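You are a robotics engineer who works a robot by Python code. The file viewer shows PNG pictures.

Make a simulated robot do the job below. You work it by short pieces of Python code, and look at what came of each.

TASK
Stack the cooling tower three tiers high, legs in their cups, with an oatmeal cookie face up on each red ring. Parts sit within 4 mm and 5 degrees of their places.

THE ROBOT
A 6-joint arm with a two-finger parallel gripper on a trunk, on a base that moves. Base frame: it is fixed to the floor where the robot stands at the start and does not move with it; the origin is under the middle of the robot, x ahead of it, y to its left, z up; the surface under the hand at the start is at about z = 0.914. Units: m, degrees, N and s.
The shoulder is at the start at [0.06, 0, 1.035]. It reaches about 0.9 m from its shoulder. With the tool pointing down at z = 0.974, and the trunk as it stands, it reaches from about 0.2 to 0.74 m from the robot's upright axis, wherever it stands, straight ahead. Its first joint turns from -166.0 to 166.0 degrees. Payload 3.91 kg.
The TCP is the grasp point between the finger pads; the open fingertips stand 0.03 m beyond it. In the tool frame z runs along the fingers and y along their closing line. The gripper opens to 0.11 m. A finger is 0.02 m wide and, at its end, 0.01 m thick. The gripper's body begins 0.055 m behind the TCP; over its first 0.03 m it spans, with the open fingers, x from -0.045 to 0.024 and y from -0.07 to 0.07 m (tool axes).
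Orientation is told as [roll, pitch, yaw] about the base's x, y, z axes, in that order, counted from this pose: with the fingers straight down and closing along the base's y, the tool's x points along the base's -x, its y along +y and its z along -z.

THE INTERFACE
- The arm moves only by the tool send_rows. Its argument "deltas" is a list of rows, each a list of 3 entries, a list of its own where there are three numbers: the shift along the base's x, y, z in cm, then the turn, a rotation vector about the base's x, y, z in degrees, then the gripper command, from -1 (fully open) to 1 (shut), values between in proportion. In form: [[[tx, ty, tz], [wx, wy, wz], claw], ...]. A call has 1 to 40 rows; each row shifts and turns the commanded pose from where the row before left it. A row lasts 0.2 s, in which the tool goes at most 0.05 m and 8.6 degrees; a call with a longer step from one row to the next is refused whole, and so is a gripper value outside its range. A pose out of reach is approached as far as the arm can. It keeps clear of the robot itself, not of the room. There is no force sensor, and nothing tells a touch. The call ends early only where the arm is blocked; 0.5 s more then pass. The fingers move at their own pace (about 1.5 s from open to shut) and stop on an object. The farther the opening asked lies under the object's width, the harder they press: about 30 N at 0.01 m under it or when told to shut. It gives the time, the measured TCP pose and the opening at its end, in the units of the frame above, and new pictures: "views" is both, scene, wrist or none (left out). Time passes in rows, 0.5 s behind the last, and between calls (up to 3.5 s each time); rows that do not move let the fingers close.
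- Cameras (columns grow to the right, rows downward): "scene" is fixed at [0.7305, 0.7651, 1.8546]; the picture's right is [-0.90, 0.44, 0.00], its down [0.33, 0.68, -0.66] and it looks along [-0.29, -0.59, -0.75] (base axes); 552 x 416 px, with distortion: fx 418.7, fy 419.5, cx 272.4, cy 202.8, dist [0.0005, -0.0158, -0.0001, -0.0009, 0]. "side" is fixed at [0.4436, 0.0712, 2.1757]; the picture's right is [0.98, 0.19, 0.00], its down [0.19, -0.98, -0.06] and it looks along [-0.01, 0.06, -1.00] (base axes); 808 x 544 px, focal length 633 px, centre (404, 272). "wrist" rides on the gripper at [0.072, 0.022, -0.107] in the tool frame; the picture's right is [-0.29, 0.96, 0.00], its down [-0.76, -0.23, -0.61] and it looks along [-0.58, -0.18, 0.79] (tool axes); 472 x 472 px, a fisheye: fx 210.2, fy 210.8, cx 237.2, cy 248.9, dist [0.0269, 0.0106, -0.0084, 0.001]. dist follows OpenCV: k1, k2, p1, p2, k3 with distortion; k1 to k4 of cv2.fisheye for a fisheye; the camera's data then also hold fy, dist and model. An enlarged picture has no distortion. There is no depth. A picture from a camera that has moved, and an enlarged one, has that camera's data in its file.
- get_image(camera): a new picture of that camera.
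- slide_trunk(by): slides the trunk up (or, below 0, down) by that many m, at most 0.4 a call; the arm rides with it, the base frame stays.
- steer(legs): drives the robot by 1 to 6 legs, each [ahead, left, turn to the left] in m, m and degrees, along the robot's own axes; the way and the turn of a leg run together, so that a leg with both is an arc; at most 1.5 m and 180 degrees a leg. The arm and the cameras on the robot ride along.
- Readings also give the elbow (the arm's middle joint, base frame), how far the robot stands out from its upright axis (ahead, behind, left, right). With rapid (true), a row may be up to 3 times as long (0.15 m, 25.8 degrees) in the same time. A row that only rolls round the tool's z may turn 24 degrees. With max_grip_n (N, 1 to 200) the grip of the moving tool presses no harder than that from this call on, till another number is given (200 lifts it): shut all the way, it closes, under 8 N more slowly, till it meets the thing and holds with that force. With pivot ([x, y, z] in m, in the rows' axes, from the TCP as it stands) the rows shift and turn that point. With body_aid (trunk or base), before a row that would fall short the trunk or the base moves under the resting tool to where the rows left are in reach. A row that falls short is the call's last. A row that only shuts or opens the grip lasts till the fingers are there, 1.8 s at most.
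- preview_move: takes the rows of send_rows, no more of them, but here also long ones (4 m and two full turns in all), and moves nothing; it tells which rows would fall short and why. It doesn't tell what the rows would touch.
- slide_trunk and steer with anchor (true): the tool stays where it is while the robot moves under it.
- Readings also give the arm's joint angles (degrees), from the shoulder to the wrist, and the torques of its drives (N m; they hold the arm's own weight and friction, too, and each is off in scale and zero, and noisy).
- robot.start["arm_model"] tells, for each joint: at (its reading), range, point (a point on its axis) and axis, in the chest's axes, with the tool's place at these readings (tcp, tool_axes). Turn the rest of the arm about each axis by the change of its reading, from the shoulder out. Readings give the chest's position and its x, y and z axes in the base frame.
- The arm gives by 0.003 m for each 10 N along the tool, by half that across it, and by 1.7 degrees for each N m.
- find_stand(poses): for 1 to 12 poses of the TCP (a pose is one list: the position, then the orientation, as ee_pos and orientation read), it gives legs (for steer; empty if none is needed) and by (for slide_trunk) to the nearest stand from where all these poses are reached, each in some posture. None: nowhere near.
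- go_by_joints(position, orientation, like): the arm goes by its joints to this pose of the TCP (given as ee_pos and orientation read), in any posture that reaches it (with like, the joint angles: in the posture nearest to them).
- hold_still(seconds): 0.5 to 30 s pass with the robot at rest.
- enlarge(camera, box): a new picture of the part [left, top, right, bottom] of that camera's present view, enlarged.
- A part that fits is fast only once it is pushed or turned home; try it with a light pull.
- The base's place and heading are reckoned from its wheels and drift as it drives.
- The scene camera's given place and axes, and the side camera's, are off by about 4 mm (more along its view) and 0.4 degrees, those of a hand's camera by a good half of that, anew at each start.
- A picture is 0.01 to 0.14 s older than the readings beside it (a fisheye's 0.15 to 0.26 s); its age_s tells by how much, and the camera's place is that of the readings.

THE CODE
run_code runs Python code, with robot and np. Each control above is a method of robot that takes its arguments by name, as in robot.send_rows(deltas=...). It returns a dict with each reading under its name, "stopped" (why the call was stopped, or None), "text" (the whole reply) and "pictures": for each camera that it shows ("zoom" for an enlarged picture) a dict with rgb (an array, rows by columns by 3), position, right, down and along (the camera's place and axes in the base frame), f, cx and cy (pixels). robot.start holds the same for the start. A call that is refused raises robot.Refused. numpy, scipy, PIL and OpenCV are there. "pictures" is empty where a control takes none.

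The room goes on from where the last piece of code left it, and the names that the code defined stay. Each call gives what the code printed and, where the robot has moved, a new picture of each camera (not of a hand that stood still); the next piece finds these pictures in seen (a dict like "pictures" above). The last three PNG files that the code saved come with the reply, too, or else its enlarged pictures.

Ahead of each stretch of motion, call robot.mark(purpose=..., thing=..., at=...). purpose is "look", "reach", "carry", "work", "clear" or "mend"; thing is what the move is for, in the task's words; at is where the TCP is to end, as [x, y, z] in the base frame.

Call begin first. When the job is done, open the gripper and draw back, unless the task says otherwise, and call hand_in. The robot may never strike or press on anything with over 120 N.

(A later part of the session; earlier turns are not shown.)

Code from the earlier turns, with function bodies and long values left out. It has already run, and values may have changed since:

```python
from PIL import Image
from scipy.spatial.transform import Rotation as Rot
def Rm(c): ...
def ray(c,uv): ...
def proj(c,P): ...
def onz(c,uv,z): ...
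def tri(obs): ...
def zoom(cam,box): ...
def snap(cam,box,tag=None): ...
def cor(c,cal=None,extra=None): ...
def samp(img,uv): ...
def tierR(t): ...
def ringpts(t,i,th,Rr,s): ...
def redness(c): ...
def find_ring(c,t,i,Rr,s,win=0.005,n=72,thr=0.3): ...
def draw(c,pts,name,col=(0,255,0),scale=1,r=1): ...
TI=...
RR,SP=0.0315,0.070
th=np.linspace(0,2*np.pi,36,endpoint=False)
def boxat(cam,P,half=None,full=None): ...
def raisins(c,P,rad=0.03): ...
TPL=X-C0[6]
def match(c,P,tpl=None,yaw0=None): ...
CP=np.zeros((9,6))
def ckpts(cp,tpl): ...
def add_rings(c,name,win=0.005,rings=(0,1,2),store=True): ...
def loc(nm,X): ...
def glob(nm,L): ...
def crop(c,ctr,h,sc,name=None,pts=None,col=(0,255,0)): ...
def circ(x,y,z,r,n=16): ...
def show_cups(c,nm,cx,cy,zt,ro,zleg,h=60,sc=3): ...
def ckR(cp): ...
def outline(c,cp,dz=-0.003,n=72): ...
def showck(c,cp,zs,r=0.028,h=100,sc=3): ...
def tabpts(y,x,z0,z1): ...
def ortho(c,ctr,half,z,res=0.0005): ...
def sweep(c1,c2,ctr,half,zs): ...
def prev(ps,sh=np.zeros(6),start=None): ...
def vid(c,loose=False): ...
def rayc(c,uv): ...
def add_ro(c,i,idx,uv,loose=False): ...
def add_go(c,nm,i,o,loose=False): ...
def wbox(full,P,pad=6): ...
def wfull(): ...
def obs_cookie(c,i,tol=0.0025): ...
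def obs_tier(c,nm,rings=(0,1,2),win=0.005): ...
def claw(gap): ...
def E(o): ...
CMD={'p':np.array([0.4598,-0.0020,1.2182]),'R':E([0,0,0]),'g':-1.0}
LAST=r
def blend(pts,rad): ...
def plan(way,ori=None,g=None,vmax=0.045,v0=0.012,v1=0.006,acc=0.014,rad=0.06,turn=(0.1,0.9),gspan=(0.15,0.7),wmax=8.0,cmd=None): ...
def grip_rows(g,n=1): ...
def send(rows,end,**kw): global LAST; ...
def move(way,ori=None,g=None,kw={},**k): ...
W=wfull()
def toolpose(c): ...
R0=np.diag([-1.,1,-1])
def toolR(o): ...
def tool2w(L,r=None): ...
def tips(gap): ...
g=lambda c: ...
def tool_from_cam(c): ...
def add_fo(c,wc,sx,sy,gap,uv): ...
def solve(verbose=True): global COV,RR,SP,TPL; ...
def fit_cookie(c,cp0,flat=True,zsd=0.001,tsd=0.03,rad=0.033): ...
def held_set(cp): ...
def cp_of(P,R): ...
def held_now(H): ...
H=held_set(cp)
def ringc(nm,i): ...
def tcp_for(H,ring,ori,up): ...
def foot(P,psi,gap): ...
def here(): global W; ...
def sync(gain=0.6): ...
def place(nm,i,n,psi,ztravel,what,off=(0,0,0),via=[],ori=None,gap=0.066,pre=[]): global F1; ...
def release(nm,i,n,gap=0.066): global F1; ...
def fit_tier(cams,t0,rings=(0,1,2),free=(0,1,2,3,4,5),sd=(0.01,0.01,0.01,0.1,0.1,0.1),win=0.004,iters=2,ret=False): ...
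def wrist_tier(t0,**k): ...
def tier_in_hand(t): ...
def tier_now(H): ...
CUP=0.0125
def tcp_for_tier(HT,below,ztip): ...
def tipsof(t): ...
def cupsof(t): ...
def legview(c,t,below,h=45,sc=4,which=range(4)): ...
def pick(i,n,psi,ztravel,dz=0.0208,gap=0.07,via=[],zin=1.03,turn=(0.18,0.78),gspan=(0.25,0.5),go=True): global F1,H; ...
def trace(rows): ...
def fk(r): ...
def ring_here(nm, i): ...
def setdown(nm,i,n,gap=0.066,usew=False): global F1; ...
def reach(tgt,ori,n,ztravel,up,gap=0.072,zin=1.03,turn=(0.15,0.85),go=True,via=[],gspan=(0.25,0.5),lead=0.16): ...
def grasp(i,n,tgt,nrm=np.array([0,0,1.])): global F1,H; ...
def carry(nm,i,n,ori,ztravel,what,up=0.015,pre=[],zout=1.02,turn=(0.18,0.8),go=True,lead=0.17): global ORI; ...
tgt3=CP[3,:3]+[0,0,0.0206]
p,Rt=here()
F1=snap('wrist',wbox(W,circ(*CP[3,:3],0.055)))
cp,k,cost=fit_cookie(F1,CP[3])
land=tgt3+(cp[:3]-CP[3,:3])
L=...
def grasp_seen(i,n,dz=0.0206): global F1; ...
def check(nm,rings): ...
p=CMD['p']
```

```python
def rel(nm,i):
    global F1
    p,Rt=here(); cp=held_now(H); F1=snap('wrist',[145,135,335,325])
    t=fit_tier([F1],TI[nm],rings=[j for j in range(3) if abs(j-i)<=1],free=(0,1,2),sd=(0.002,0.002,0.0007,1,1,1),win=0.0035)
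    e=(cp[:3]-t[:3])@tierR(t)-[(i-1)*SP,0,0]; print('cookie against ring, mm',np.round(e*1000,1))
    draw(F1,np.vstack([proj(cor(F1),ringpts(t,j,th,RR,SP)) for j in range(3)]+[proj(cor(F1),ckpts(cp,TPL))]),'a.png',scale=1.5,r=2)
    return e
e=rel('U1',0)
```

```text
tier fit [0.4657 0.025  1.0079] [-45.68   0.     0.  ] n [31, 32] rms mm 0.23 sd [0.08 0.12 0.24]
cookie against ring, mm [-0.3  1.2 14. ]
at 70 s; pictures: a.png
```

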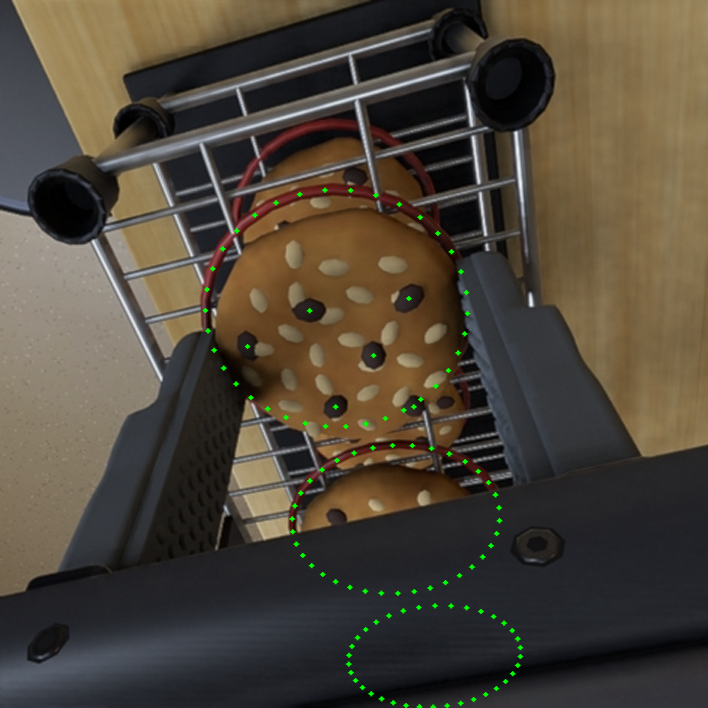

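```python
d=tierR(TI['U1'])@np.array([0.0002,-0.0008,-0.0015])
robot.mark(purpose='carry',thing='oatmeal cookie 6 to the near red ring of the second tier',at=list(map(float,CMD['p']+d)))
send([[list(map(float,d*100)),[0,0,0],1.0]],{'p':CMD['p']+d})
release('U1',0,6)
assert LAST['finger_gap']>0.064
p=sync(0.3); psi=float(np.degrees(TI['T2'][3])); tgt=np.r_[TI['T2'][:2],TI['T2'][2]+0.0305]
rows,end=plan([[p[0],p[1],1.10],[0.62,-0.03,1.10],[tgt[0],tgt[1],1.07],tgt+[0,0,0.035]],[0,0,psi],-1.0,v0=0.008,v1=0.004,turn=(0.15,0.85),gspan=(0.2,0.6),rad=0.045)
pv=robot.preview_move(deltas=rows)['text']; print(pv); trace(rows); assert pv.startswith('every')
robot.mark(purpose='reach',thing='third tier of the cooling tower',at=list(map(float,tgt)))
r=send(rows,end)
```

```text
rows 1 t 70.2 pos [0.4172, 0.0743, 1.0407] ori [0.0, 0.0, -42.9] gap 0.0542 err mm [-1.3  1.4  0.4] stopped None chest z 1.0357
rows 1 t 70.7 pos [0.4168, 0.0741, 1.0403] ori [0.0, 0.0, -42.9] gap 0.066 err mm [-1.7  1.2 -0. ] stopped None chest z 1.0357
after release: off mm [-1.9 -0.2 10.9] tilt [ 0.1 -0. ] 6 0.29
true-cmd mm [-1.4  1.7  0.2] ori err [-0.09 -0.02 -0.  ]
every row is in reach
[0.418 0.073 1.054] -43.0 0.066
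[0.423 0.071 1.08 ] -43.0 0.066
[0.451 0.057 1.1  ] -43.7 0.066
[0.489 0.037 1.1  ] -48.1 0.073
[0.527 0.017 1.1  ] -54.1 0.083
[ 0.566 -0.002  1.1  ] -61.0 0.093
[ 0.604 -0.022  1.099] -68.2 0.103
[ 0.642 -0.041  1.095] -75.2 0.11
[ 0.679 -0.061  1.088] -81.4 0.11
[ 0.716 -0.08   1.081] -86.0 0.11
[ 0.746 -0.097  1.075] -87.2 0.11
[ 0.767 -0.107  1.064] -87.2 0.11
[ 0.774 -0.111  1.049] -87.2 0.11
[ 0.774 -0.111  1.041] -87.2 0.11
rows 14 t 73.8 pos [0.7747, -0.1102, 1.0391] ori [-0.4, 0.0, -87.6] gap 0.11 err mm [ 0.9  0.9 -1.5] stopped None chest z 1.0345
at 74 s; pictures: scene, wrist, side, 262_zoom.png
```

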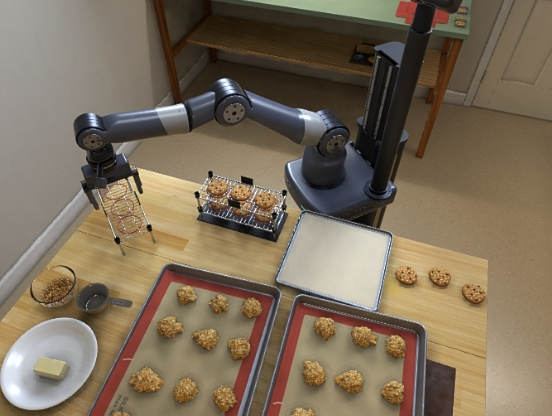

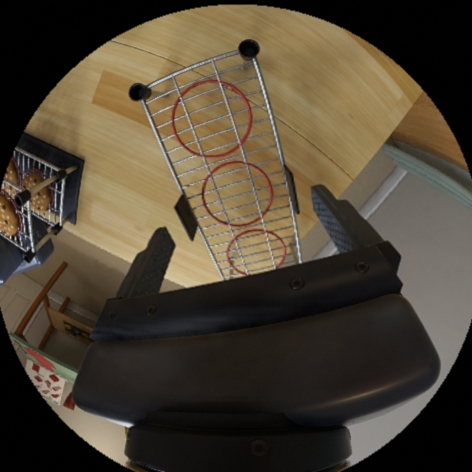

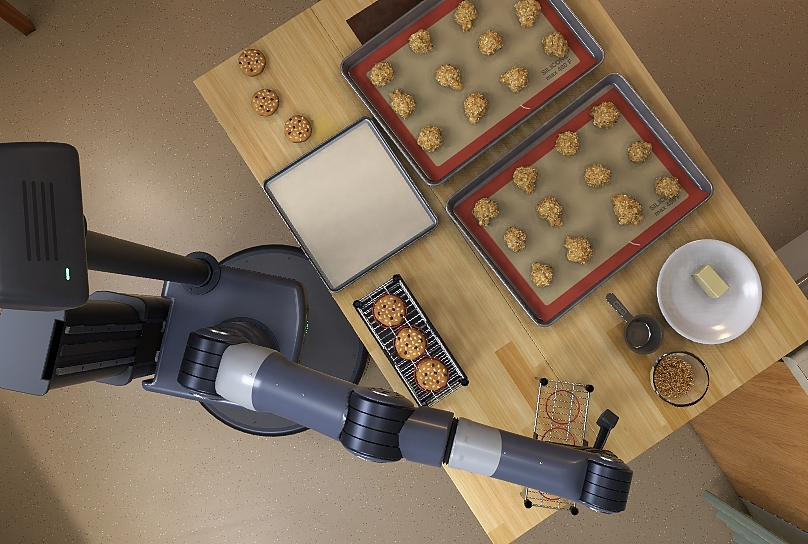

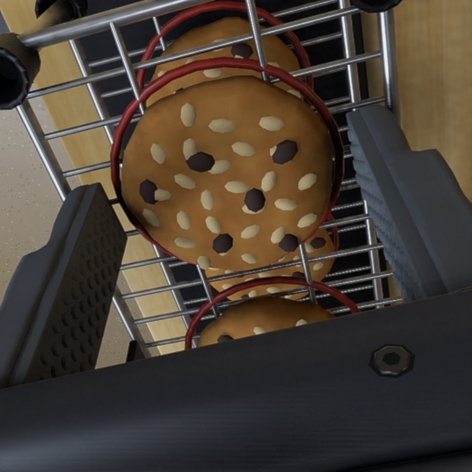

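```python
tw=wrist_tier(TI['T2'],free=(0,1,2,3)); p,Rt=here(); print(p,(p-CMD['p'])*1000,Rot.from_matrix(Rt@R0).as_euler('xyz',degrees=True))
H2=tier_in_hand(tw); print('tier from hand',H2['p']*1000,np.degrees(Rot.from_matrix(R0.T@H2['R']).as_euler('xyz')))
c=check('U1',(0,)); Image.fromarray(c['rgb']).save('a.png')
```

```text
tier fit [ 0.7735 -0.1092  0.97  ] [-87.2   0.    0. ] n [72, 72, 16, 67, 46, 14] rms mm 0.12 sd [0.04 0.03 0.09 0.66]
[ 0.7744 -0.1092  1.0395] [ 0.6031  1.9462 -1.164 ] [ -0.3526   0.0778 -87.3824]
tier from hand [-0.3186 -0.4532 69.534 ] [ 0.3524 -0.0789  0.1812]
U1 0 (array([-0.8,  0.6, 12. ]), 6, np.float64(0.01))
at 74 s; pictures: a.png
```

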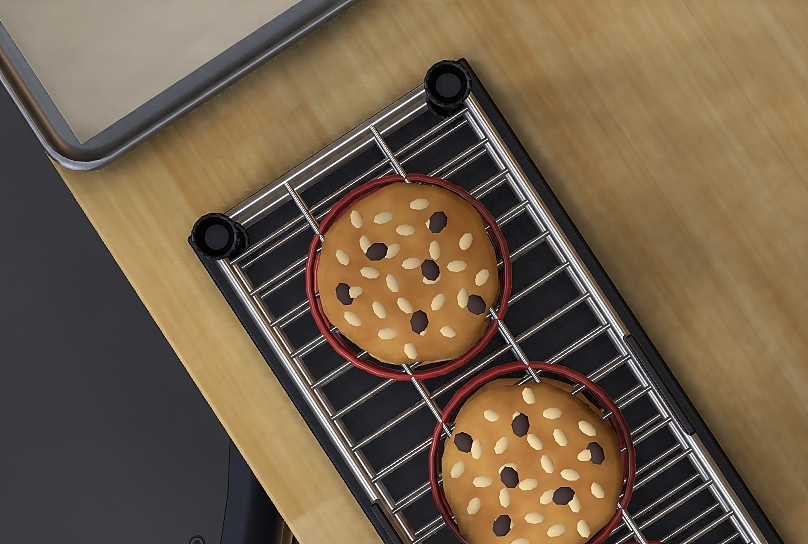

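```python
p,Rt=tool_from_cam(W)
sx=snap('scene',boxat('scene',p-[0,0,0.03])); o=[]
for dz in (0,0.005):
    P=np.array(tips(0.11))@Rt.T+p+[0,0,dz]; o.append(draw(g(sx),proj(cor(sx),P),None,scale=1.5,r=2))
Image.fromarray(np.hstack(o)).save('a.png'); print(LAST['text'],fk(LAST))
fit_tier([sx],TI['T2'],free=(0,1,3),win=0.003)
```

```text
t: 73.8
ee_pos: [0.7747, -0.1102, 1.0391]
orientation: [-0.4, 0.0, -87.6]
finger_gap: 0.11
joint angles: [2.9, 62.1, 0.0, 20.7, 0.1, 97.5, 84.5]
joint torques: [0.29, -22.38, 0.02, -7.83, -0.05, -0.11, -0.09]
elbow: [0.4358, -0.0915, 1.2315]
joints allow a turn about the tool's z of: [80.0, -250.0]
trunk travel left (down, up): [-0.475, 0.115]
robot x, y, heading: [0.0699, -0.0793, -0.0]
stands out: [0.775, 0.296, 0.296, 0.296]
chest position: [0.0707, -0.0776, 1.0345]
chest axes: [[1.0, 0.0004, -0.0013], [-0.0004, 1.0, -0.0004], [0.0013, 0.0004, 1.0]] [ 0.7733 -0.11    1.0382]
 tier fit [ 0.7738 -0.1113  0.9751] [-87.25   0.     0.  ] n [72, 72, 72] rms mm 0.15 sd [0.04 0.04 0.61]
at 74 s; pictures: a.png
```

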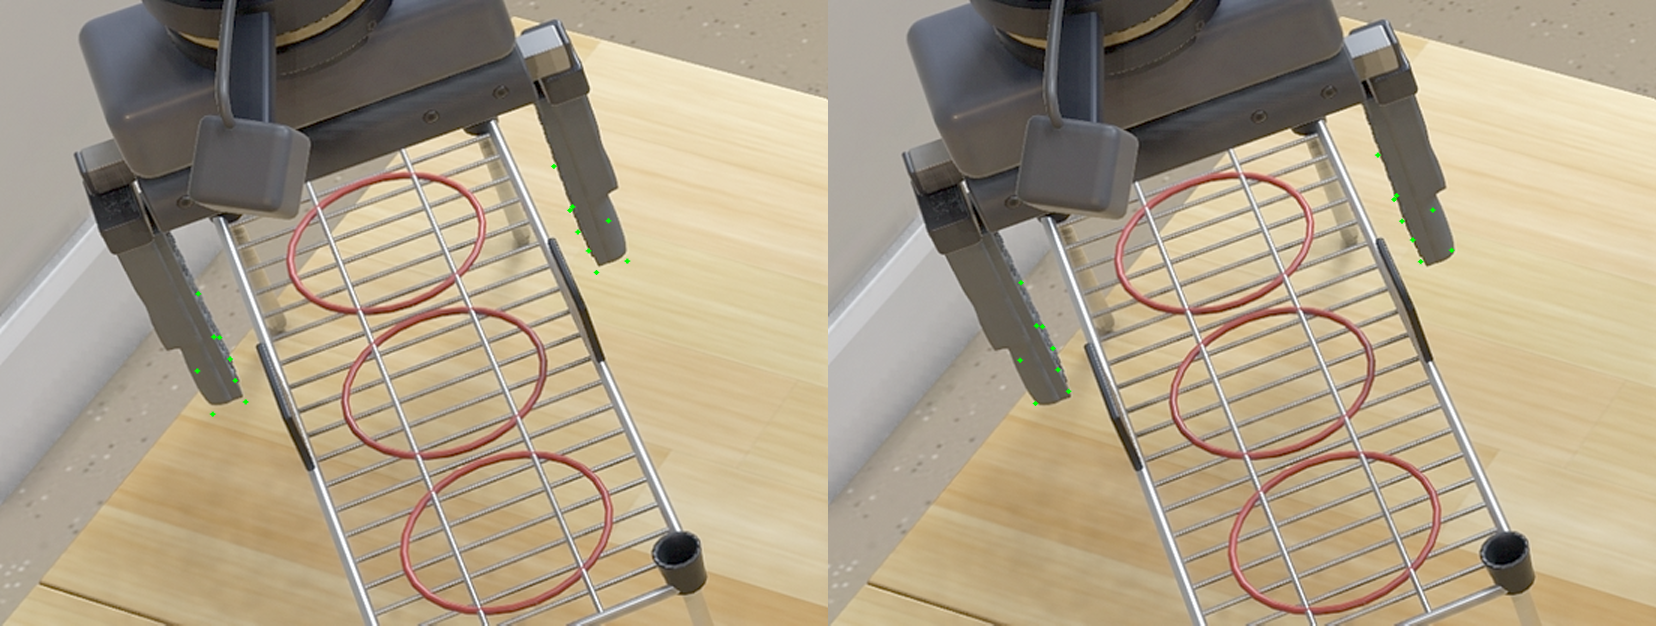

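```python
p,Rt=here(); CMD['p']=p.copy(); tgt=p+[-0.0005,0,-0.038]
rows,end=plan([tgt],v0=0.007,v1=0.003,acc=0.007); end['g']=1.0
robot.mark(purpose='reach',thing='third tier of the cooling tower',at=list(map(float,tgt)))
r=send(rows+grip_rows(1.0),end,max_grip_n=20); print(r['joint torques'])
p,Rt=here(); t0=np.r_[p+Rt@np.array([0,0,0.0315]),TI['T2'][3]]
t=wrist_tier(t0); HT=tier_in_hand(t); print(HT['p']*1000,np.degrees(Rot.from_matrix(R0.T@HT['R']).as_euler('xyz')))
```

```text
rows 5 t 75.9 pos [0.7744, -0.1112, 1.0023] ori [-0.3, -0.2, -87.4] gap 0.0962 err mm [ 0.5 -2.   0.8] stopped None chest z 1.0346
[0.69, -22.01, 0.05, -7.35, -0.11, -0.18, -0.06]
 tier fit [ 0.7746 -0.1108  0.975 ] [-87.43   0.     0.13] n [72, 72, 72, 62, 13] rms mm 0.12 sd [0.04 0.04 0.08 0.8  4.46 1.54]
[ 0.1192 -0.1609 27.8912] [ 0.3512  0.256  -0.0624]
at 76 s; pictures: scene, wrist, side, 277_zoom.png, 278_zoom.png
```

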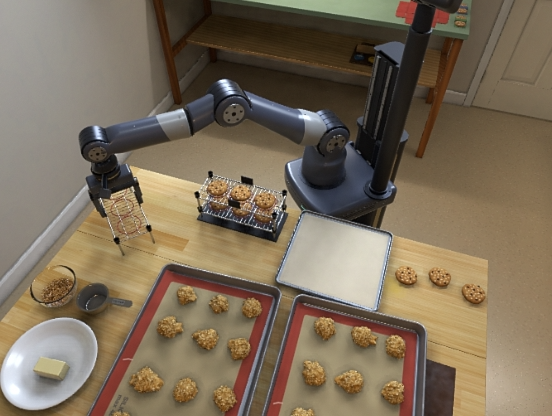

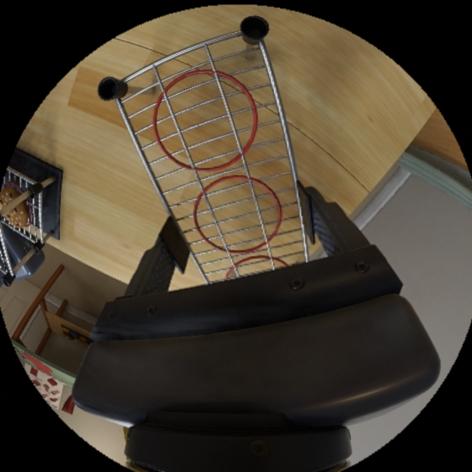

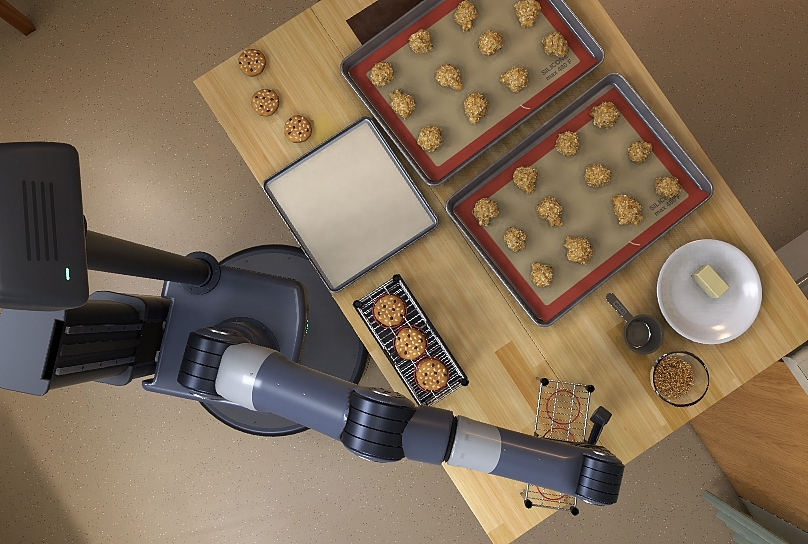

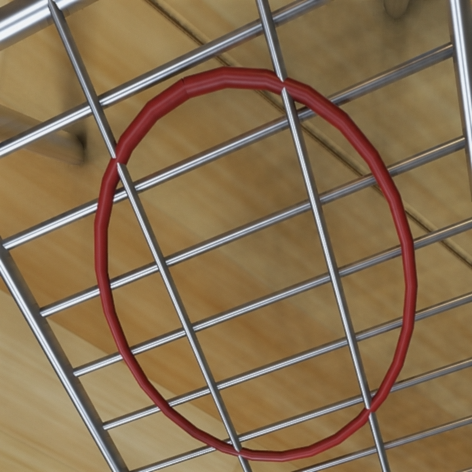

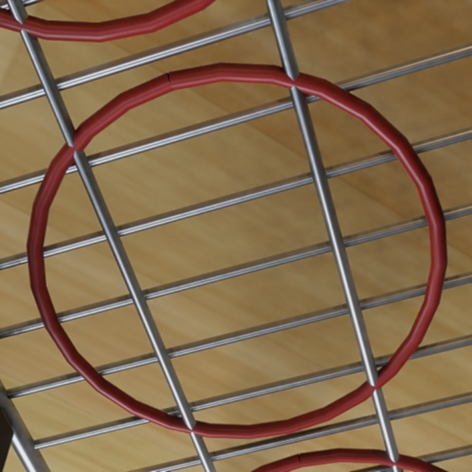

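```python
p=sync(0.5)
tgt,Rg=tcp_for_tier(HT,TI['U1'],CUP+0.007); print(tgt,Rg.as_euler('xyz',degrees=True))
ori=[0,0,float(Rg.as_euler('xyz',degrees=True)[2])]
rows,end=plan([[p[0],p[1],1.065],[0.69,-0.075,1.155],[tgt[0],tgt[1],1.155],tgt],ori,v0=0.005,v1=0.003,rad=0.04,vmax=0.035,acc=0.008,turn=(0.2,0.82))
pv=robot.preview_move(deltas=rows)['text']; print(pv); trace(rows); assert pv.startswith('every')
robot.mark(purpose='carry',thing='third tier onto the cups of the second tier',at=list(map(float,tgt-[0,0,0.019])))
r=send(rows+grip_rows(1.0),end); print(r['joint torques'])
```

```text
true-cmd mm [ 0.9 -1.7  1.3] ori err [-0.14  0.34 -0.12]
[0.4673 0.0238 1.117 ] [ -0.3515  -0.2556 -45.617 ]
every row is in reach
[ 0.774 -0.11   1.01 ] -87.2 0.0
[ 0.774 -0.11   1.026] -87.2 0.0
[ 0.772 -0.109  1.049] -87.2 0.0
[ 0.761 -0.104  1.076] -87.2 0.0
[ 0.741 -0.096  1.101] -85.5 0.0
[ 0.719 -0.087  1.124] -81.3 0.0
[ 0.694 -0.077  1.144] -76.1 0.0
[ 0.665 -0.064  1.154] -70.2 0.0
[ 0.635 -0.051  1.155] -64.0 0.0
[ 0.604 -0.037  1.155] -58.0 0.0
[ 0.574 -0.024  1.155] -52.6 0.0
[ 0.544 -0.01   1.155] -48.2 0.0
[0.515 0.002 1.155] -45.6 0.0
[0.492 0.013 1.154] -45.6 0.0
[0.475 0.02  1.146] -45.6 0.0
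[0.468 0.023 1.133] -45.6 0.0
[0.467 0.024 1.122] -45.6 0.0
[0.467 0.024 1.117] -45.6 0.0
rows 19 t 79.9 pos [0.4671, 0.0236, 1.1172] ori [-0.1, -0.1, -45.7] gap 0.0962 err mm [-0.2 -0.2  0.2] stopped None chest z 1.0346
[-0.21, -8.98, -0.14, -7.8, -0.02, -0.04, 0.0]
at 80 s; pictures: scene, wrist, side
```

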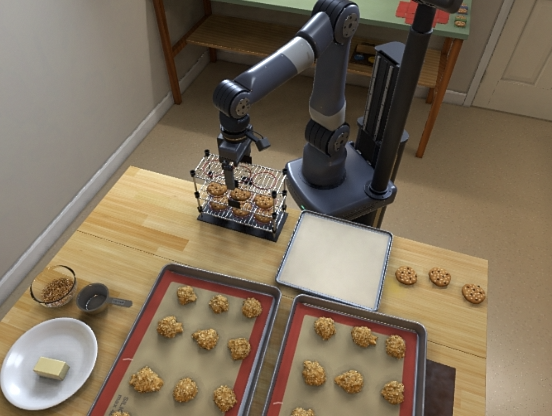

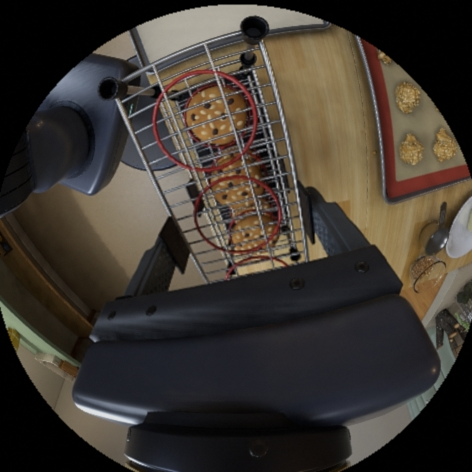

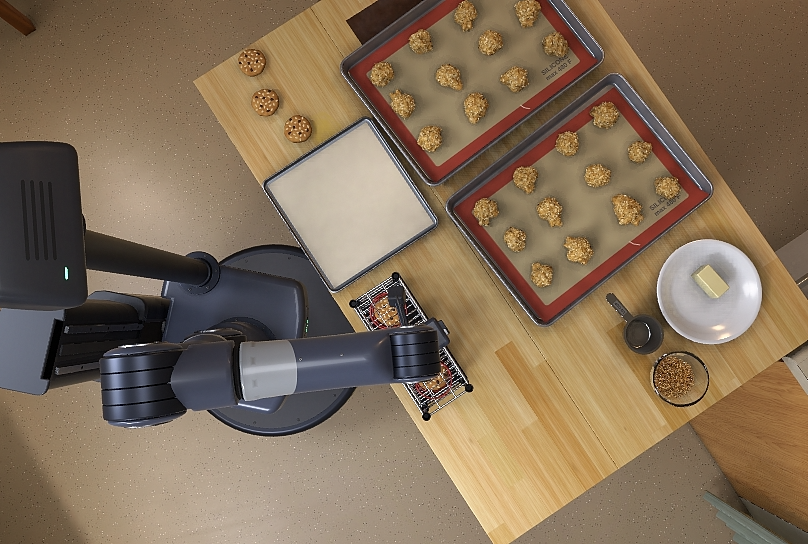

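```python
p,Rt=here(); print(p,tool_from_cam(W)[0],Rot.from_matrix(Rt@R0).as_euler('xyz',degrees=True))
tw=wrist_tier(tier_now(HT)); H2=tier_in_hand(tw); print('in hand',H2['p']*1000,np.degrees(Rot.from_matrix(R0.T@H2['R']).as_euler('xyz')))
cs=snap('scene',boxat('scene',tw[:3]-[0,0,0.04],58)); ss=snap('side',boxat('side',tw[:3],115))
tf=fit_tier([cs,ss],tw,win=0.003)
for t in (tw,tf): print((tipsof(t)-cupsof(TI['U1']))@tierR(TI['U1'])*1000)
Image.fromarray(np.vstack([legview(cs,tf,TI['U1']),legview(ss,tf,TI['U1'])])).save('a.png')
cw=[snap('wrist',wbox(W,cupsof(TI['U1'])[[k]])) for k in (2,3)]
Image.fromarray(np.hstack([legview(c,tw,TI['U1'],120,3,[k]) for c,k in zip(cw,(2,3))])).save('b.png')
```

```text
[0.4668 0.0229 1.1181] [0.4668 0.0228 1.1183] [ -0.1041  -0.2189 -45.6762]
 tier fit [0.4665 0.0226 1.0905] [-45.7    0.23  -0.13] n [72, 72, 12, 72, 64, 17] rms mm 0.2 sd [0.04 0.04 0.07 0.85 4.22 1.52]
in hand [ 0.1121 -0.2464 27.803 ] [ 0.3309  0.0864 -0.0279]
 tier fit [0.4667 0.0227 1.0897] [-45.71  -0.03   0.  ] n [71, 40, 49, 33, 45] rms mm 0.24 sd [0.04 0.07 0.08 0.76 1.87 0.93]
[[ 0.5028 -0.834   8.8289]
 [ 0.4688 -0.8333  8.4909]
 [ 0.5034 -0.7423  8.3074]
 [ 0.4694 -0.7416  7.9693]]
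[[ 0.4204 -0.9332  7.5466]
 [ 0.3807 -0.9332  7.5969]
 [ 0.4205 -0.8283  7.5627]
 [ 0.3807 -0.8283  7.613 ]]
at 80 s; pictures: a.png, b.png
```

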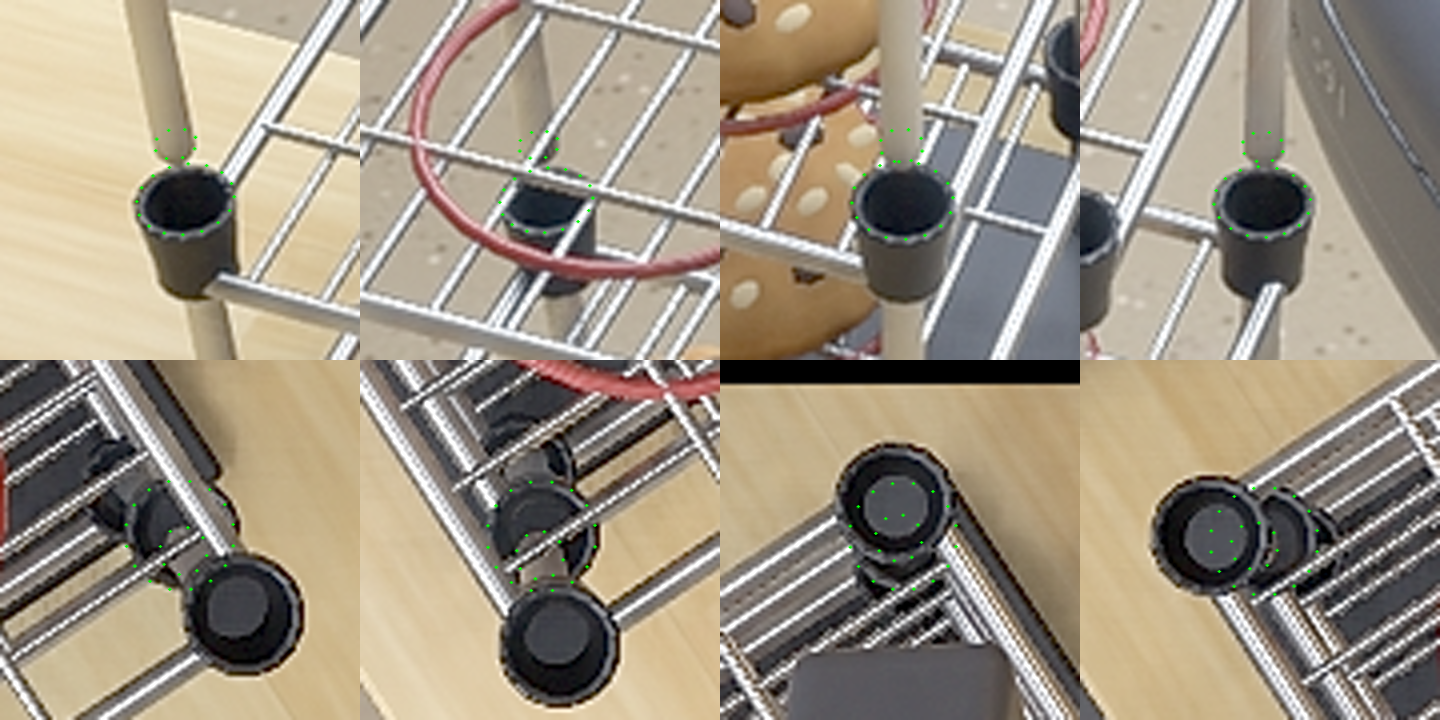

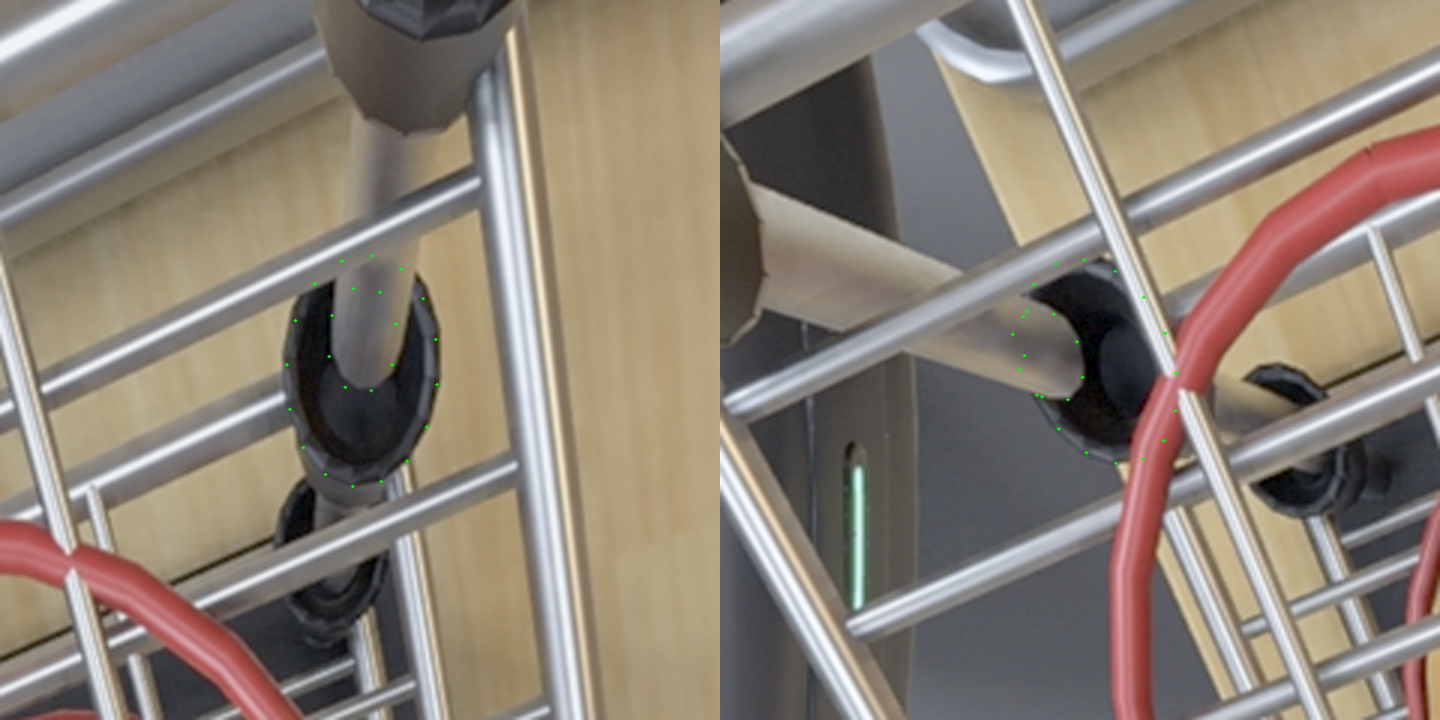

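```python
d=tierR(TI['U1'])@np.array([-0.0002,0.0004,0])*100
rows=[[[d[0],d[1],-0.25],[0,0,0],1.0],[[0,0,-0.4],[0,0,0],1.0],[[0,0,-0.45],[0,0,0],1.0],[[0,0,-0.4],[0,0,0],1.0],[[0,0,-0.3],[0,0,0],1.0],[[0,0,-0.2],[0,0,0],1.0]]
rows=[[[float(x) for x in a],b,c] for a,b,c in rows]
CMD['p']=np.array([0.4669,0.023,1.1176]); end={'p':CMD['p']+np.sum([a for a,b,c in rows],0)/100}
robot.mark(purpose='carry',thing='third tier: legs into the cups of the second tier',at=list(map(float,end['p'])))
r=send(rows,end); print(r['joint torques'])
```

```text
rows 6 t 81.5 pos [0.4654, 0.0248, 1.0978] ori [-0.1, -0.2, -45.7] gap 0.0962 err mm [-1.6  1.4  0.2] stopped None chest z 1.0347
[0.15, -7.7, -0.01, -7.28, -0.05, -0.02, -0.05]
at 82 s; pictures: scene, wrist, side
```

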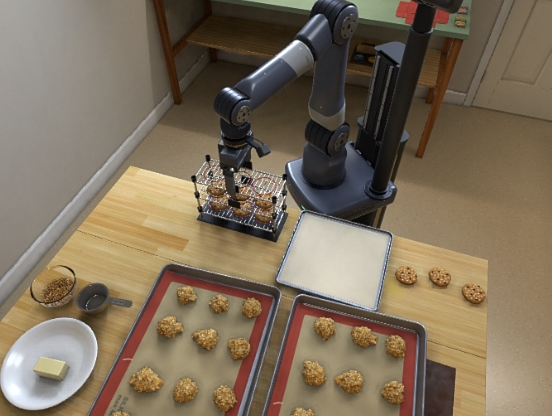

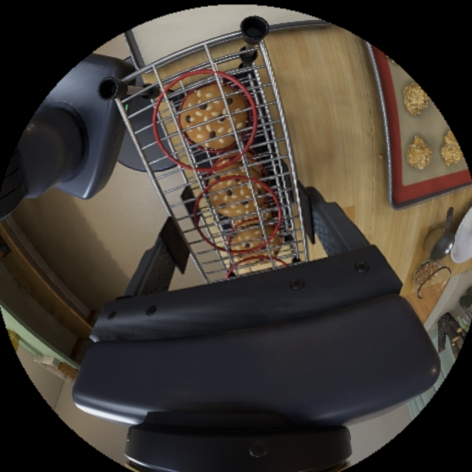

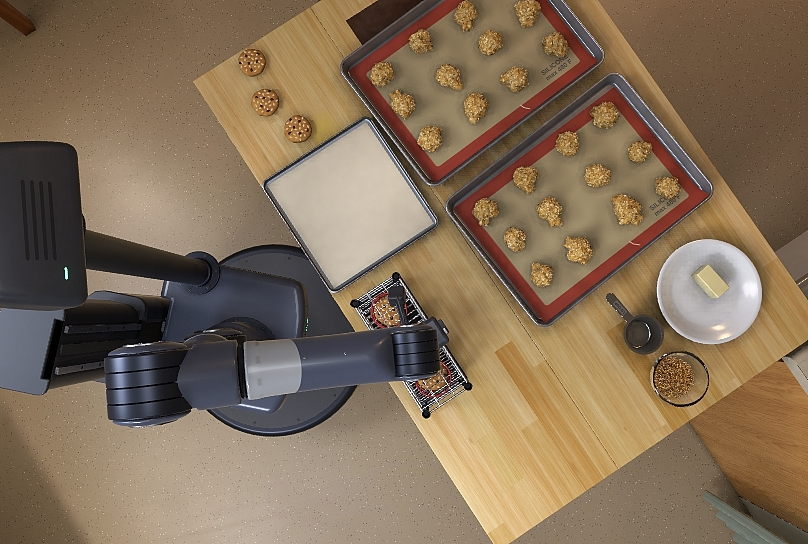

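```python
p,Rt=here(); print(p,Rot.from_matrix(Rt@R0).as_euler('xyz',degrees=True))
tw=wrist_tier(tier_now(HT)); H2=tier_in_hand(tw); print('in hand',H2['p']*1000,np.degrees(Rot.from_matrix(R0.T@H2['R']).as_euler('xyz')))
cs=snap('scene',boxat('scene',tw[:3]-[0,0,0.05],60)); ss=snap('side',boxat('side',tw[:3],115))
tf=fit_tier([cs,ss],tw,win=0.003)
print((tipsof(tf)-cupsof(TI['U1']))@tierR(TI['U1'])*1000)
Image.fromarray(np.vstack([legview(cs,tf,TI['U1'])])).save('a.png'); Image.fromarray(cs['rgb']).save('b.png')
```

```text
[0.4664 0.0241 1.0987] [ -0.2039  -0.2264 -45.6459]
 tier fit [0.4664 0.0237 1.0712] [-45.69   0.12  -0.14] n [70, 70, 12, 67, 64, 22] rms mm 0.21 sd [0.04 0.05 0.07 0.89 4.39 1.55]
in hand [ 0.145  -0.2642 27.778 ] [ 0.3221  0.0836 -0.0487]
 tier fit [0.467  0.0235 1.0707] [-45.76  -0.09   0.02] n [71, 38, 49, 27, 43] rms mm 0.28 sd [0.04 0.08 0.1  0.91 1.88 1.04]
[[  0.0786  -0.3104 -11.4766]
 [ -0.0431  -0.3102 -11.3411]
 [  0.0788   0.0109 -11.4094]
 [ -0.0429   0.0111 -11.2739]]
at 82 s; pictures: a.png, b.png
```

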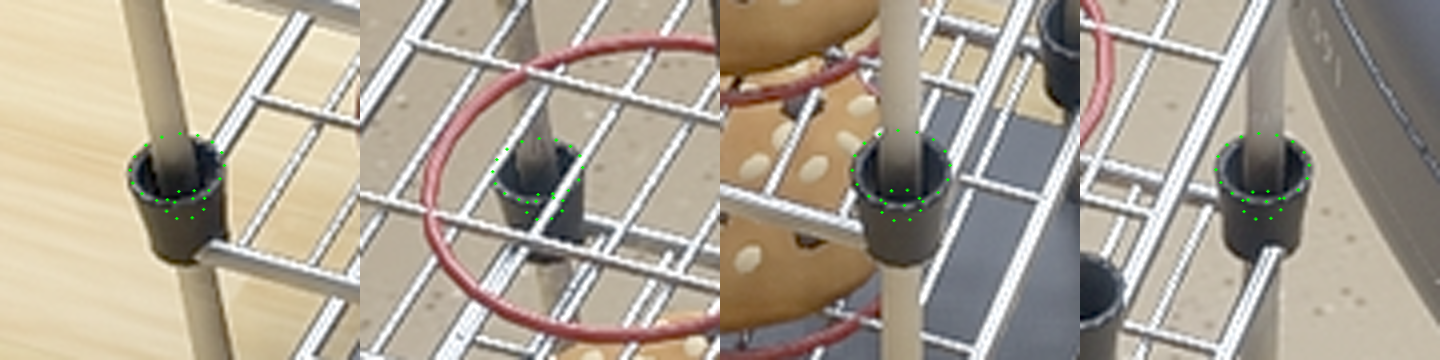

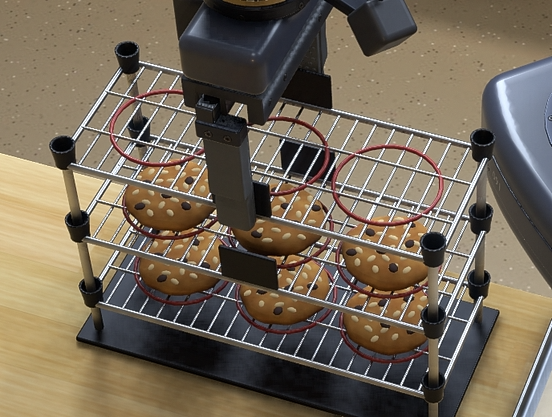

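```python
robot.mark(purpose='clear',thing='third tier of the cooling tower',at=list(map(float,CMD['p'])))
r=send(grip_rows(-1.0),{'g':-1.0}); print(r['joint torques'])
assert r['finger_gap']>0.107
reach(CP[2,:3]+[0,0,0.0206],[0,0,-5],7,1.162,0.025,lead=0.18)
cs=snap('scene',boxat('scene',tf[:3]-[0,0,0.05],60)); ss=snap('side',boxat('side',tf[:3],115))
t2=fit_tier([cs,ss],tf,win=0.003); print((tipsof(t2)-cupsof(TI['U1']))@tierR(TI['U1'])*1000)
TI['U2']=t2[:4].copy()
```

```text
rows 1 t 82.1 pos [0.4654, 0.0246, 1.0973] ori [-0.3, -0.2, -45.7] gap 0.1097 err mm [-1.6  1.2 -0.3] stopped None chest z 1.0346
[0.24, -8.96, -0.04, -7.05, 0.01, -0.1, -0.03]
true-cmd mm [-0.6  0.4  0.7] ori err [-0.4   0.07 -0.05]
rows 18 t 86.6 pos [0.1622, 0.3989, 0.9686] ori [-0.1, 0.1, -5.1] gap 0.0726 err mm [-1.4  1.1 -1.9] stopped None chest z 1.0348
 tier fit [0.4671 0.0234 1.0705] [-45.68  -0.1   -0.09] n [71, 59, 71, 50, 62, 64] rms mm 0.25 sd [0.03 0.04 0.06 0.65 1.76 0.88]
[[  0.2066  -0.188  -11.4812]
 [  0.2081  -0.1879 -11.3293]
 [  0.2069  -0.1927 -11.8373]
 [  0.2084  -0.1925 -11.6853]]
at 87 s; pictures: scene, wrist, side, 304_zoom.png, 305_zoom.png
```

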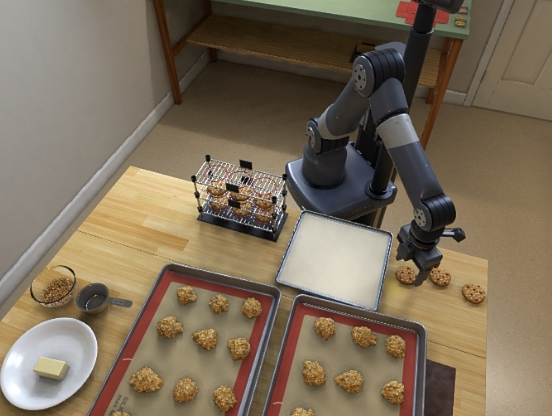

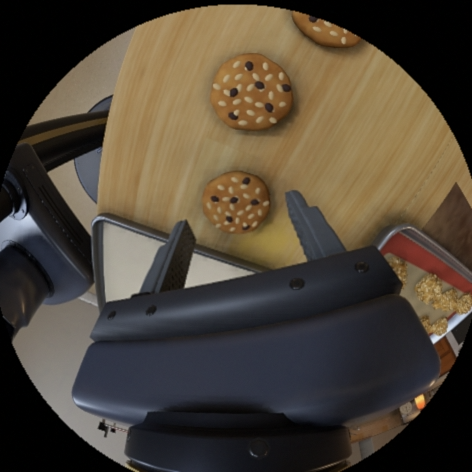

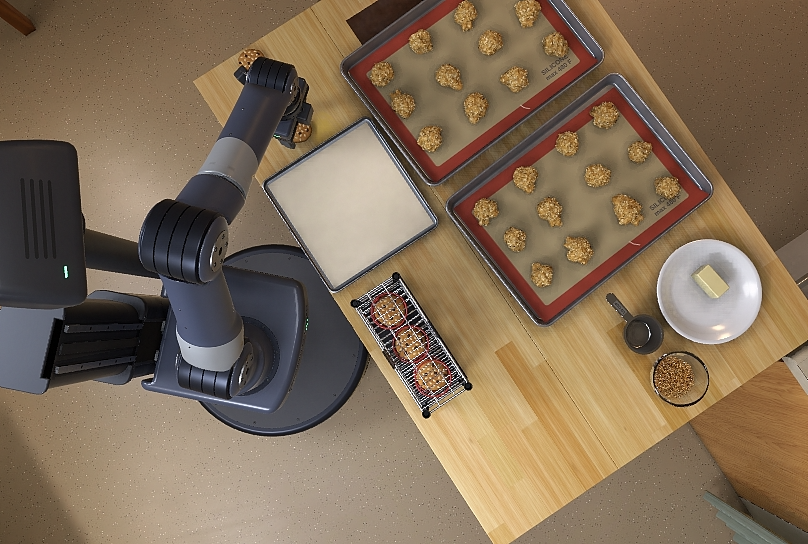

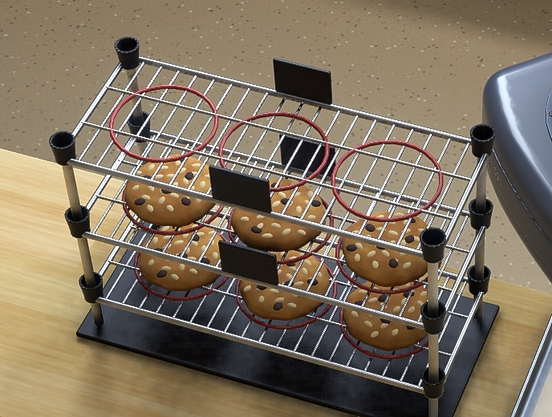

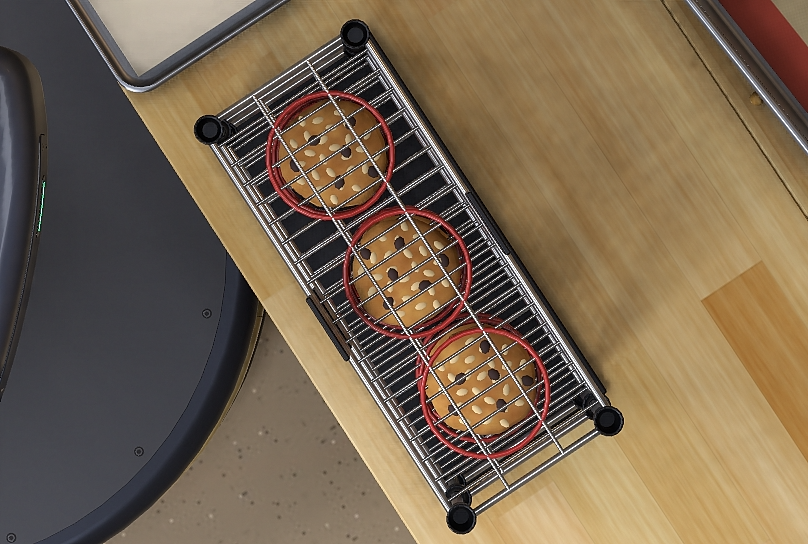

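```python
grasp_seen(2,7)
assert 0.052<LAST['finger_gap']<0.058 and np.abs(H['p'][:2]).max()<0.004
def setdown(nm,i,n,gap=0.066):
    e=rel(nm,i); cp,k,cost=fit_cookie(F1,held_now(H),zsd=0.0007); slip=(cp[:3]-held_now(H)[:3]); print('slip',np.round(slip*1000,1),k,round(cost,2))
    assert np.hypot(*e[:2])<0.008 and 0.02<e[2]<0.034 and np.linalg.norm(slip)<0.0015
    p,Rt=here(); CMD['p']=p.copy(); d=tierR(TI[nm])@(e-[0,0,0.012])
    rows,end=plan([p-d*[0.9,0.9,0.5],p-d],v0=0.005,v1=0.002,acc=0.004,rad=0.01)
    send(rows+grip_rows(1.0),end)
    e=rel(nm,i)
    if np.hypot(*e[:2])>0.0022 or e[2]>0.0142: print('NOT released'); return
    release(nm,i,n,gap)
carry('U2',1,7,[0,0,12],1.158,'the middle red ring of the top tier',lead=0.19,zout=1.03)
setdown('U2',1,7)
```

```text
seen [0.1629 0.3973 0.925 ] 6 0.12 model [0.1636 0.3978 0.9249]
rows 5 t 89.3 pos [0.1629, 0.3984, 0.9434] ori [-0.1, -0.1, -5.2] gap 0.0553 err mm [ 0.2  1.  -2.1] stopped None chest z 1.0349
here [0.1623 0.3974 0.9447] cookie [0.1606 0.3972 0.9245] [79.1846  0.0886  0.1287] 6 0.2 in hand [ 1.5979  0.0567 20.5224] normal in hand [-0.0057 -0.005  -1.    ] torques [0.24, -14.92, -0.11, -5.95, 0.01, -0.09, -0.06]
true-cmd mm [-0.5  0.  -0.8] ori err [-0.23 -0.17 -0.15]
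rows 18 t 93.1 pos [0.4699, 0.0218, 1.1174] ori [-0.1, 0.2, 12.2] gap 0.0553 err mm [ 1.3 -1.9 -0.9] stopped None chest z 1.0349
 tier fit [0.4679 0.0243 1.0682] [-45.68   0.     0.  ] n [32, 28, 39] rms mm 0.19 sd [0.08 0.05 0.16]
cookie against ring, mm [ 1.1 -0.4 29.6]
slip [ 0.2  0.  -0.1] 6 0.17
rows 5 t 94.1 pos [0.4697, 0.0244, 1.1025] ori [0.0, 0.1, 12.2] gap 0.0555 err mm [0.2 0.1 1.9] stopped None chest z 1.0351
 tier fit [0.4689 0.0236 1.0715] [-45.68   0.     0.  ] n [29, 32, 42] rms mm 0.16 sd [0.08 0.05 0.16]
cookie against ring, mm [ 1.   1.4 12. ]
rows 1 t 94.7 pos [0.4684, 0.0241, 1.1027] ori [0.1, 0.1, 12.2] gap 0.0662 err mm [-1.1 -0.2  2.1] stopped None chest z 1.0349
after release: off mm [ 2.1  2.2 11.2] tilt [ 0.1 -0.3] 6 0.12
at 95 s; pictures: scene, wrist, side, a.png
```

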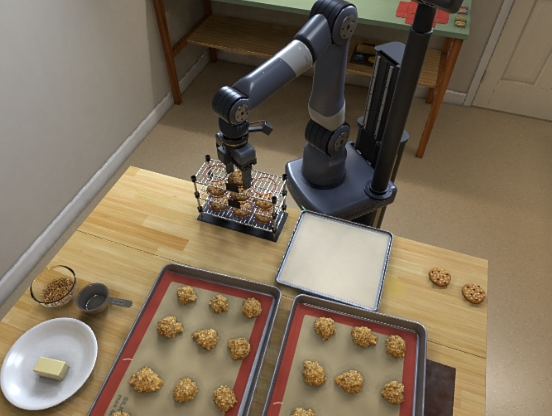

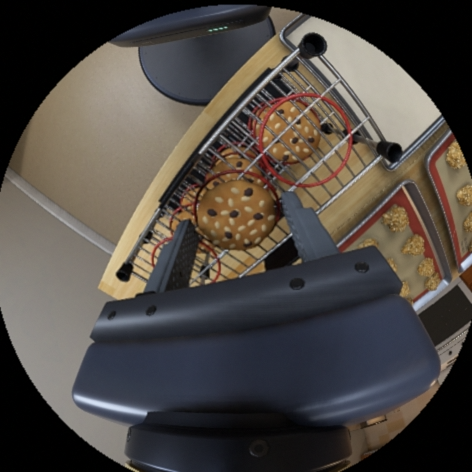

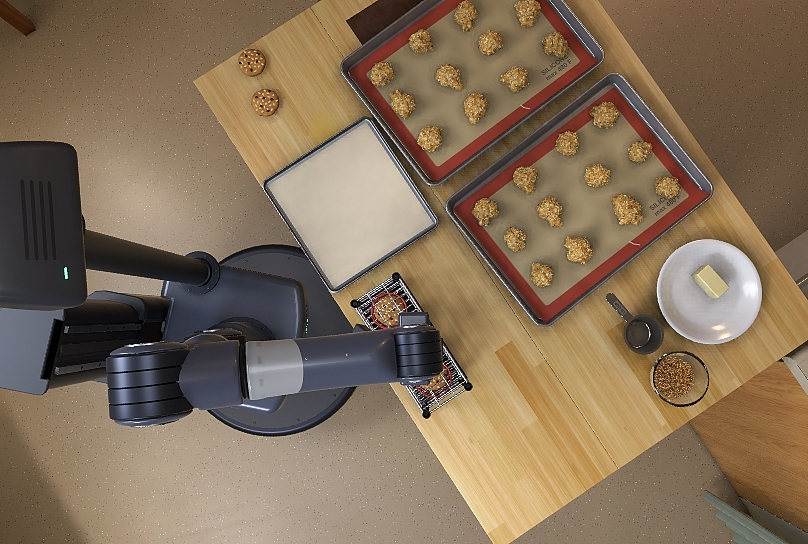

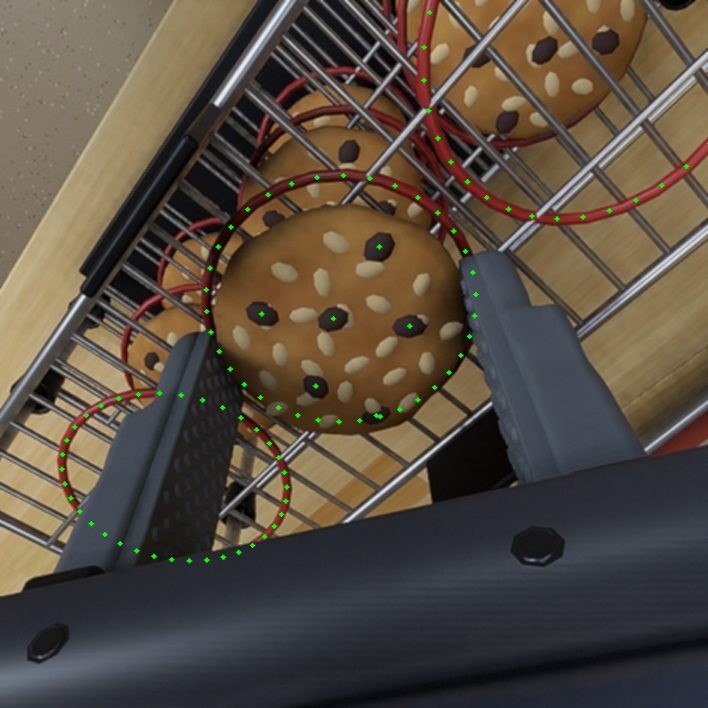

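```python
def rel_free(nm,i):
    p,Rt=here(); F=snap('wrist',[145,135,335,325])
    t=fit_tier([F],TI[nm],rings=[j for j in range(3) if abs(j-i)<=1],free=(0,1,2),sd=(0.002,0.002,0.001,1,1,1),win=0.0035)
    c0=held_now(H); c0[2]=t[2]+0.012; c0[4:]=0; cp,k,cost=fit_cookie(F,c0,zsd=0.0003,tsd=0.005,rad=0.028)
    e=(cp[:3]-t[:3])@tierR(t)-[(i-1)*SP,0,0]; print('free cookie against ring, mm',np.round(e*1000,1),k,round(cost,2)); return e
e=rel_free('U2',1)
```

```text
tier fit [0.4679 0.0232 1.0705] [-45.68   0.     0.  ] n [28, 43, 37] rms mm 0.15 sd [0.08 0.05 0.16]
free cookie against ring, mm [ 1.1  1.5 12. ] 6 0.14
at 95 s; pictures: 327_zoom.png
```

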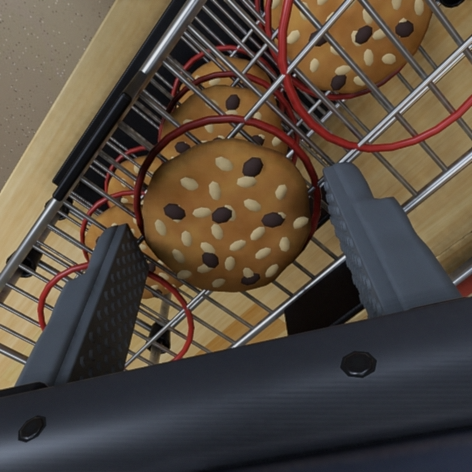

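```python
reach(CP[1,:3]+[0,0,0.0206],[0,0,10],8,1.16,0.025,lead=0.18)
_=check('U2',(1,))
grasp_seen(1,8)
assert 0.052<LAST['finger_gap']<0.058 and np.abs(H['p'][:2]).max()<0.004
carry('U2',2,8,[0,0,-5],1.158,'the far red ring of the top tier',lead=0.25,zout=1.03)
setdown('U2',2,8)
if LAST['finger_gap']>0.06: e=rel_free('U2',2)
```

```text
true-cmd mm [ 0.8 -0.4  1.7] ori err [-0.15  0.01  0.28]
rows 19 t 98.8 pos [0.0871, 0.4392, 0.9676] ori [-0.3, 0.3, 10.2] gap 0.0712 err mm [-0.7 -0.  -2.9] stopped None chest z 1.0351
U2 1 (array([ 1.8,  1.7, 12. ]), 6, np.float64(0.06))
seen [0.0869 0.4396 0.9247] 6 0.38 model [0.0878 0.4392 0.9249]
rows 4 t 101.2 pos [0.0853, 0.4408, 0.9469] ori [-0.4, -0.1, 10.2] gap 0.0554 err mm [-1.5  1.2  1.4] stopped None chest z 1.0351
here [0.0866 0.4409 0.9466] cookie [0.0874 0.4403 0.9247] [19.3692 -0.4149  0.6775] 6 0.51 in hand [-0.4127 -0.4549 21.7978] normal in hand [-0.0152 -0.0027 -0.9999] torques [0.08, -18.42, -0.24, -6.36, 0.0, -0.07, -0.06]
true-cmd mm [-0.2  1.3  1.1] ori err [-0.41 -0.21  0.19]
rows 21 t 105.6 pos [0.5175, -0.0279, 1.1199] ori [-0.2, -0.1, -4.9] gap 0.0553 err mm [ 2.  -1.8  0.4] stopped None chest z 1.0351
 tier fit [0.4676 0.0244 1.0708] [-45.68   0.     0.  ] n [22, 32] rms mm 0.27 sd [0.13 0.08 0.42]
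cookie against ring, mm [ 2.  -0.9 27.7]
slip [0.1 0.1 0.1] 6 0.71
rows 4 t 106.6 pos [0.5168, -0.0244, 1.1033] ori [-0.2, -0.2, -4.9] gap 0.0553 err mm [ 0.7  0.8 -1.2] stopped None chest z 1.0351
 tier fit [0.4659 0.0235 1.0719] [-45.68   0.     0.  ] n [21, 30] rms mm 0.28 sd [0.13 0.09 0.45]
cookie against ring, mm [-0.2  1.1 10.7]
rows 1 t 107.1 pos [0.5168, -0.0247, 1.1029] ori [-0.2, -0.2, -4.9] gap 0.0661 err mm [ 0.7  0.5 -1.6] stopped None chest z 1.0351
after release: off mm [-0.8  0.3 11.8] tilt [-0.2  0.6] 6 0.38
 tier fit [0.4662 0.0234 1.0716] [-45.68   0.     0.  ] n [21, 42] rms mm 0.26 sd [0.13 0.07 0.38]
free cookie against ring, mm [-0.8  0.6 11.9] 6 1.67
at 107 s; pictures: scene, wrist, side, a.png
```

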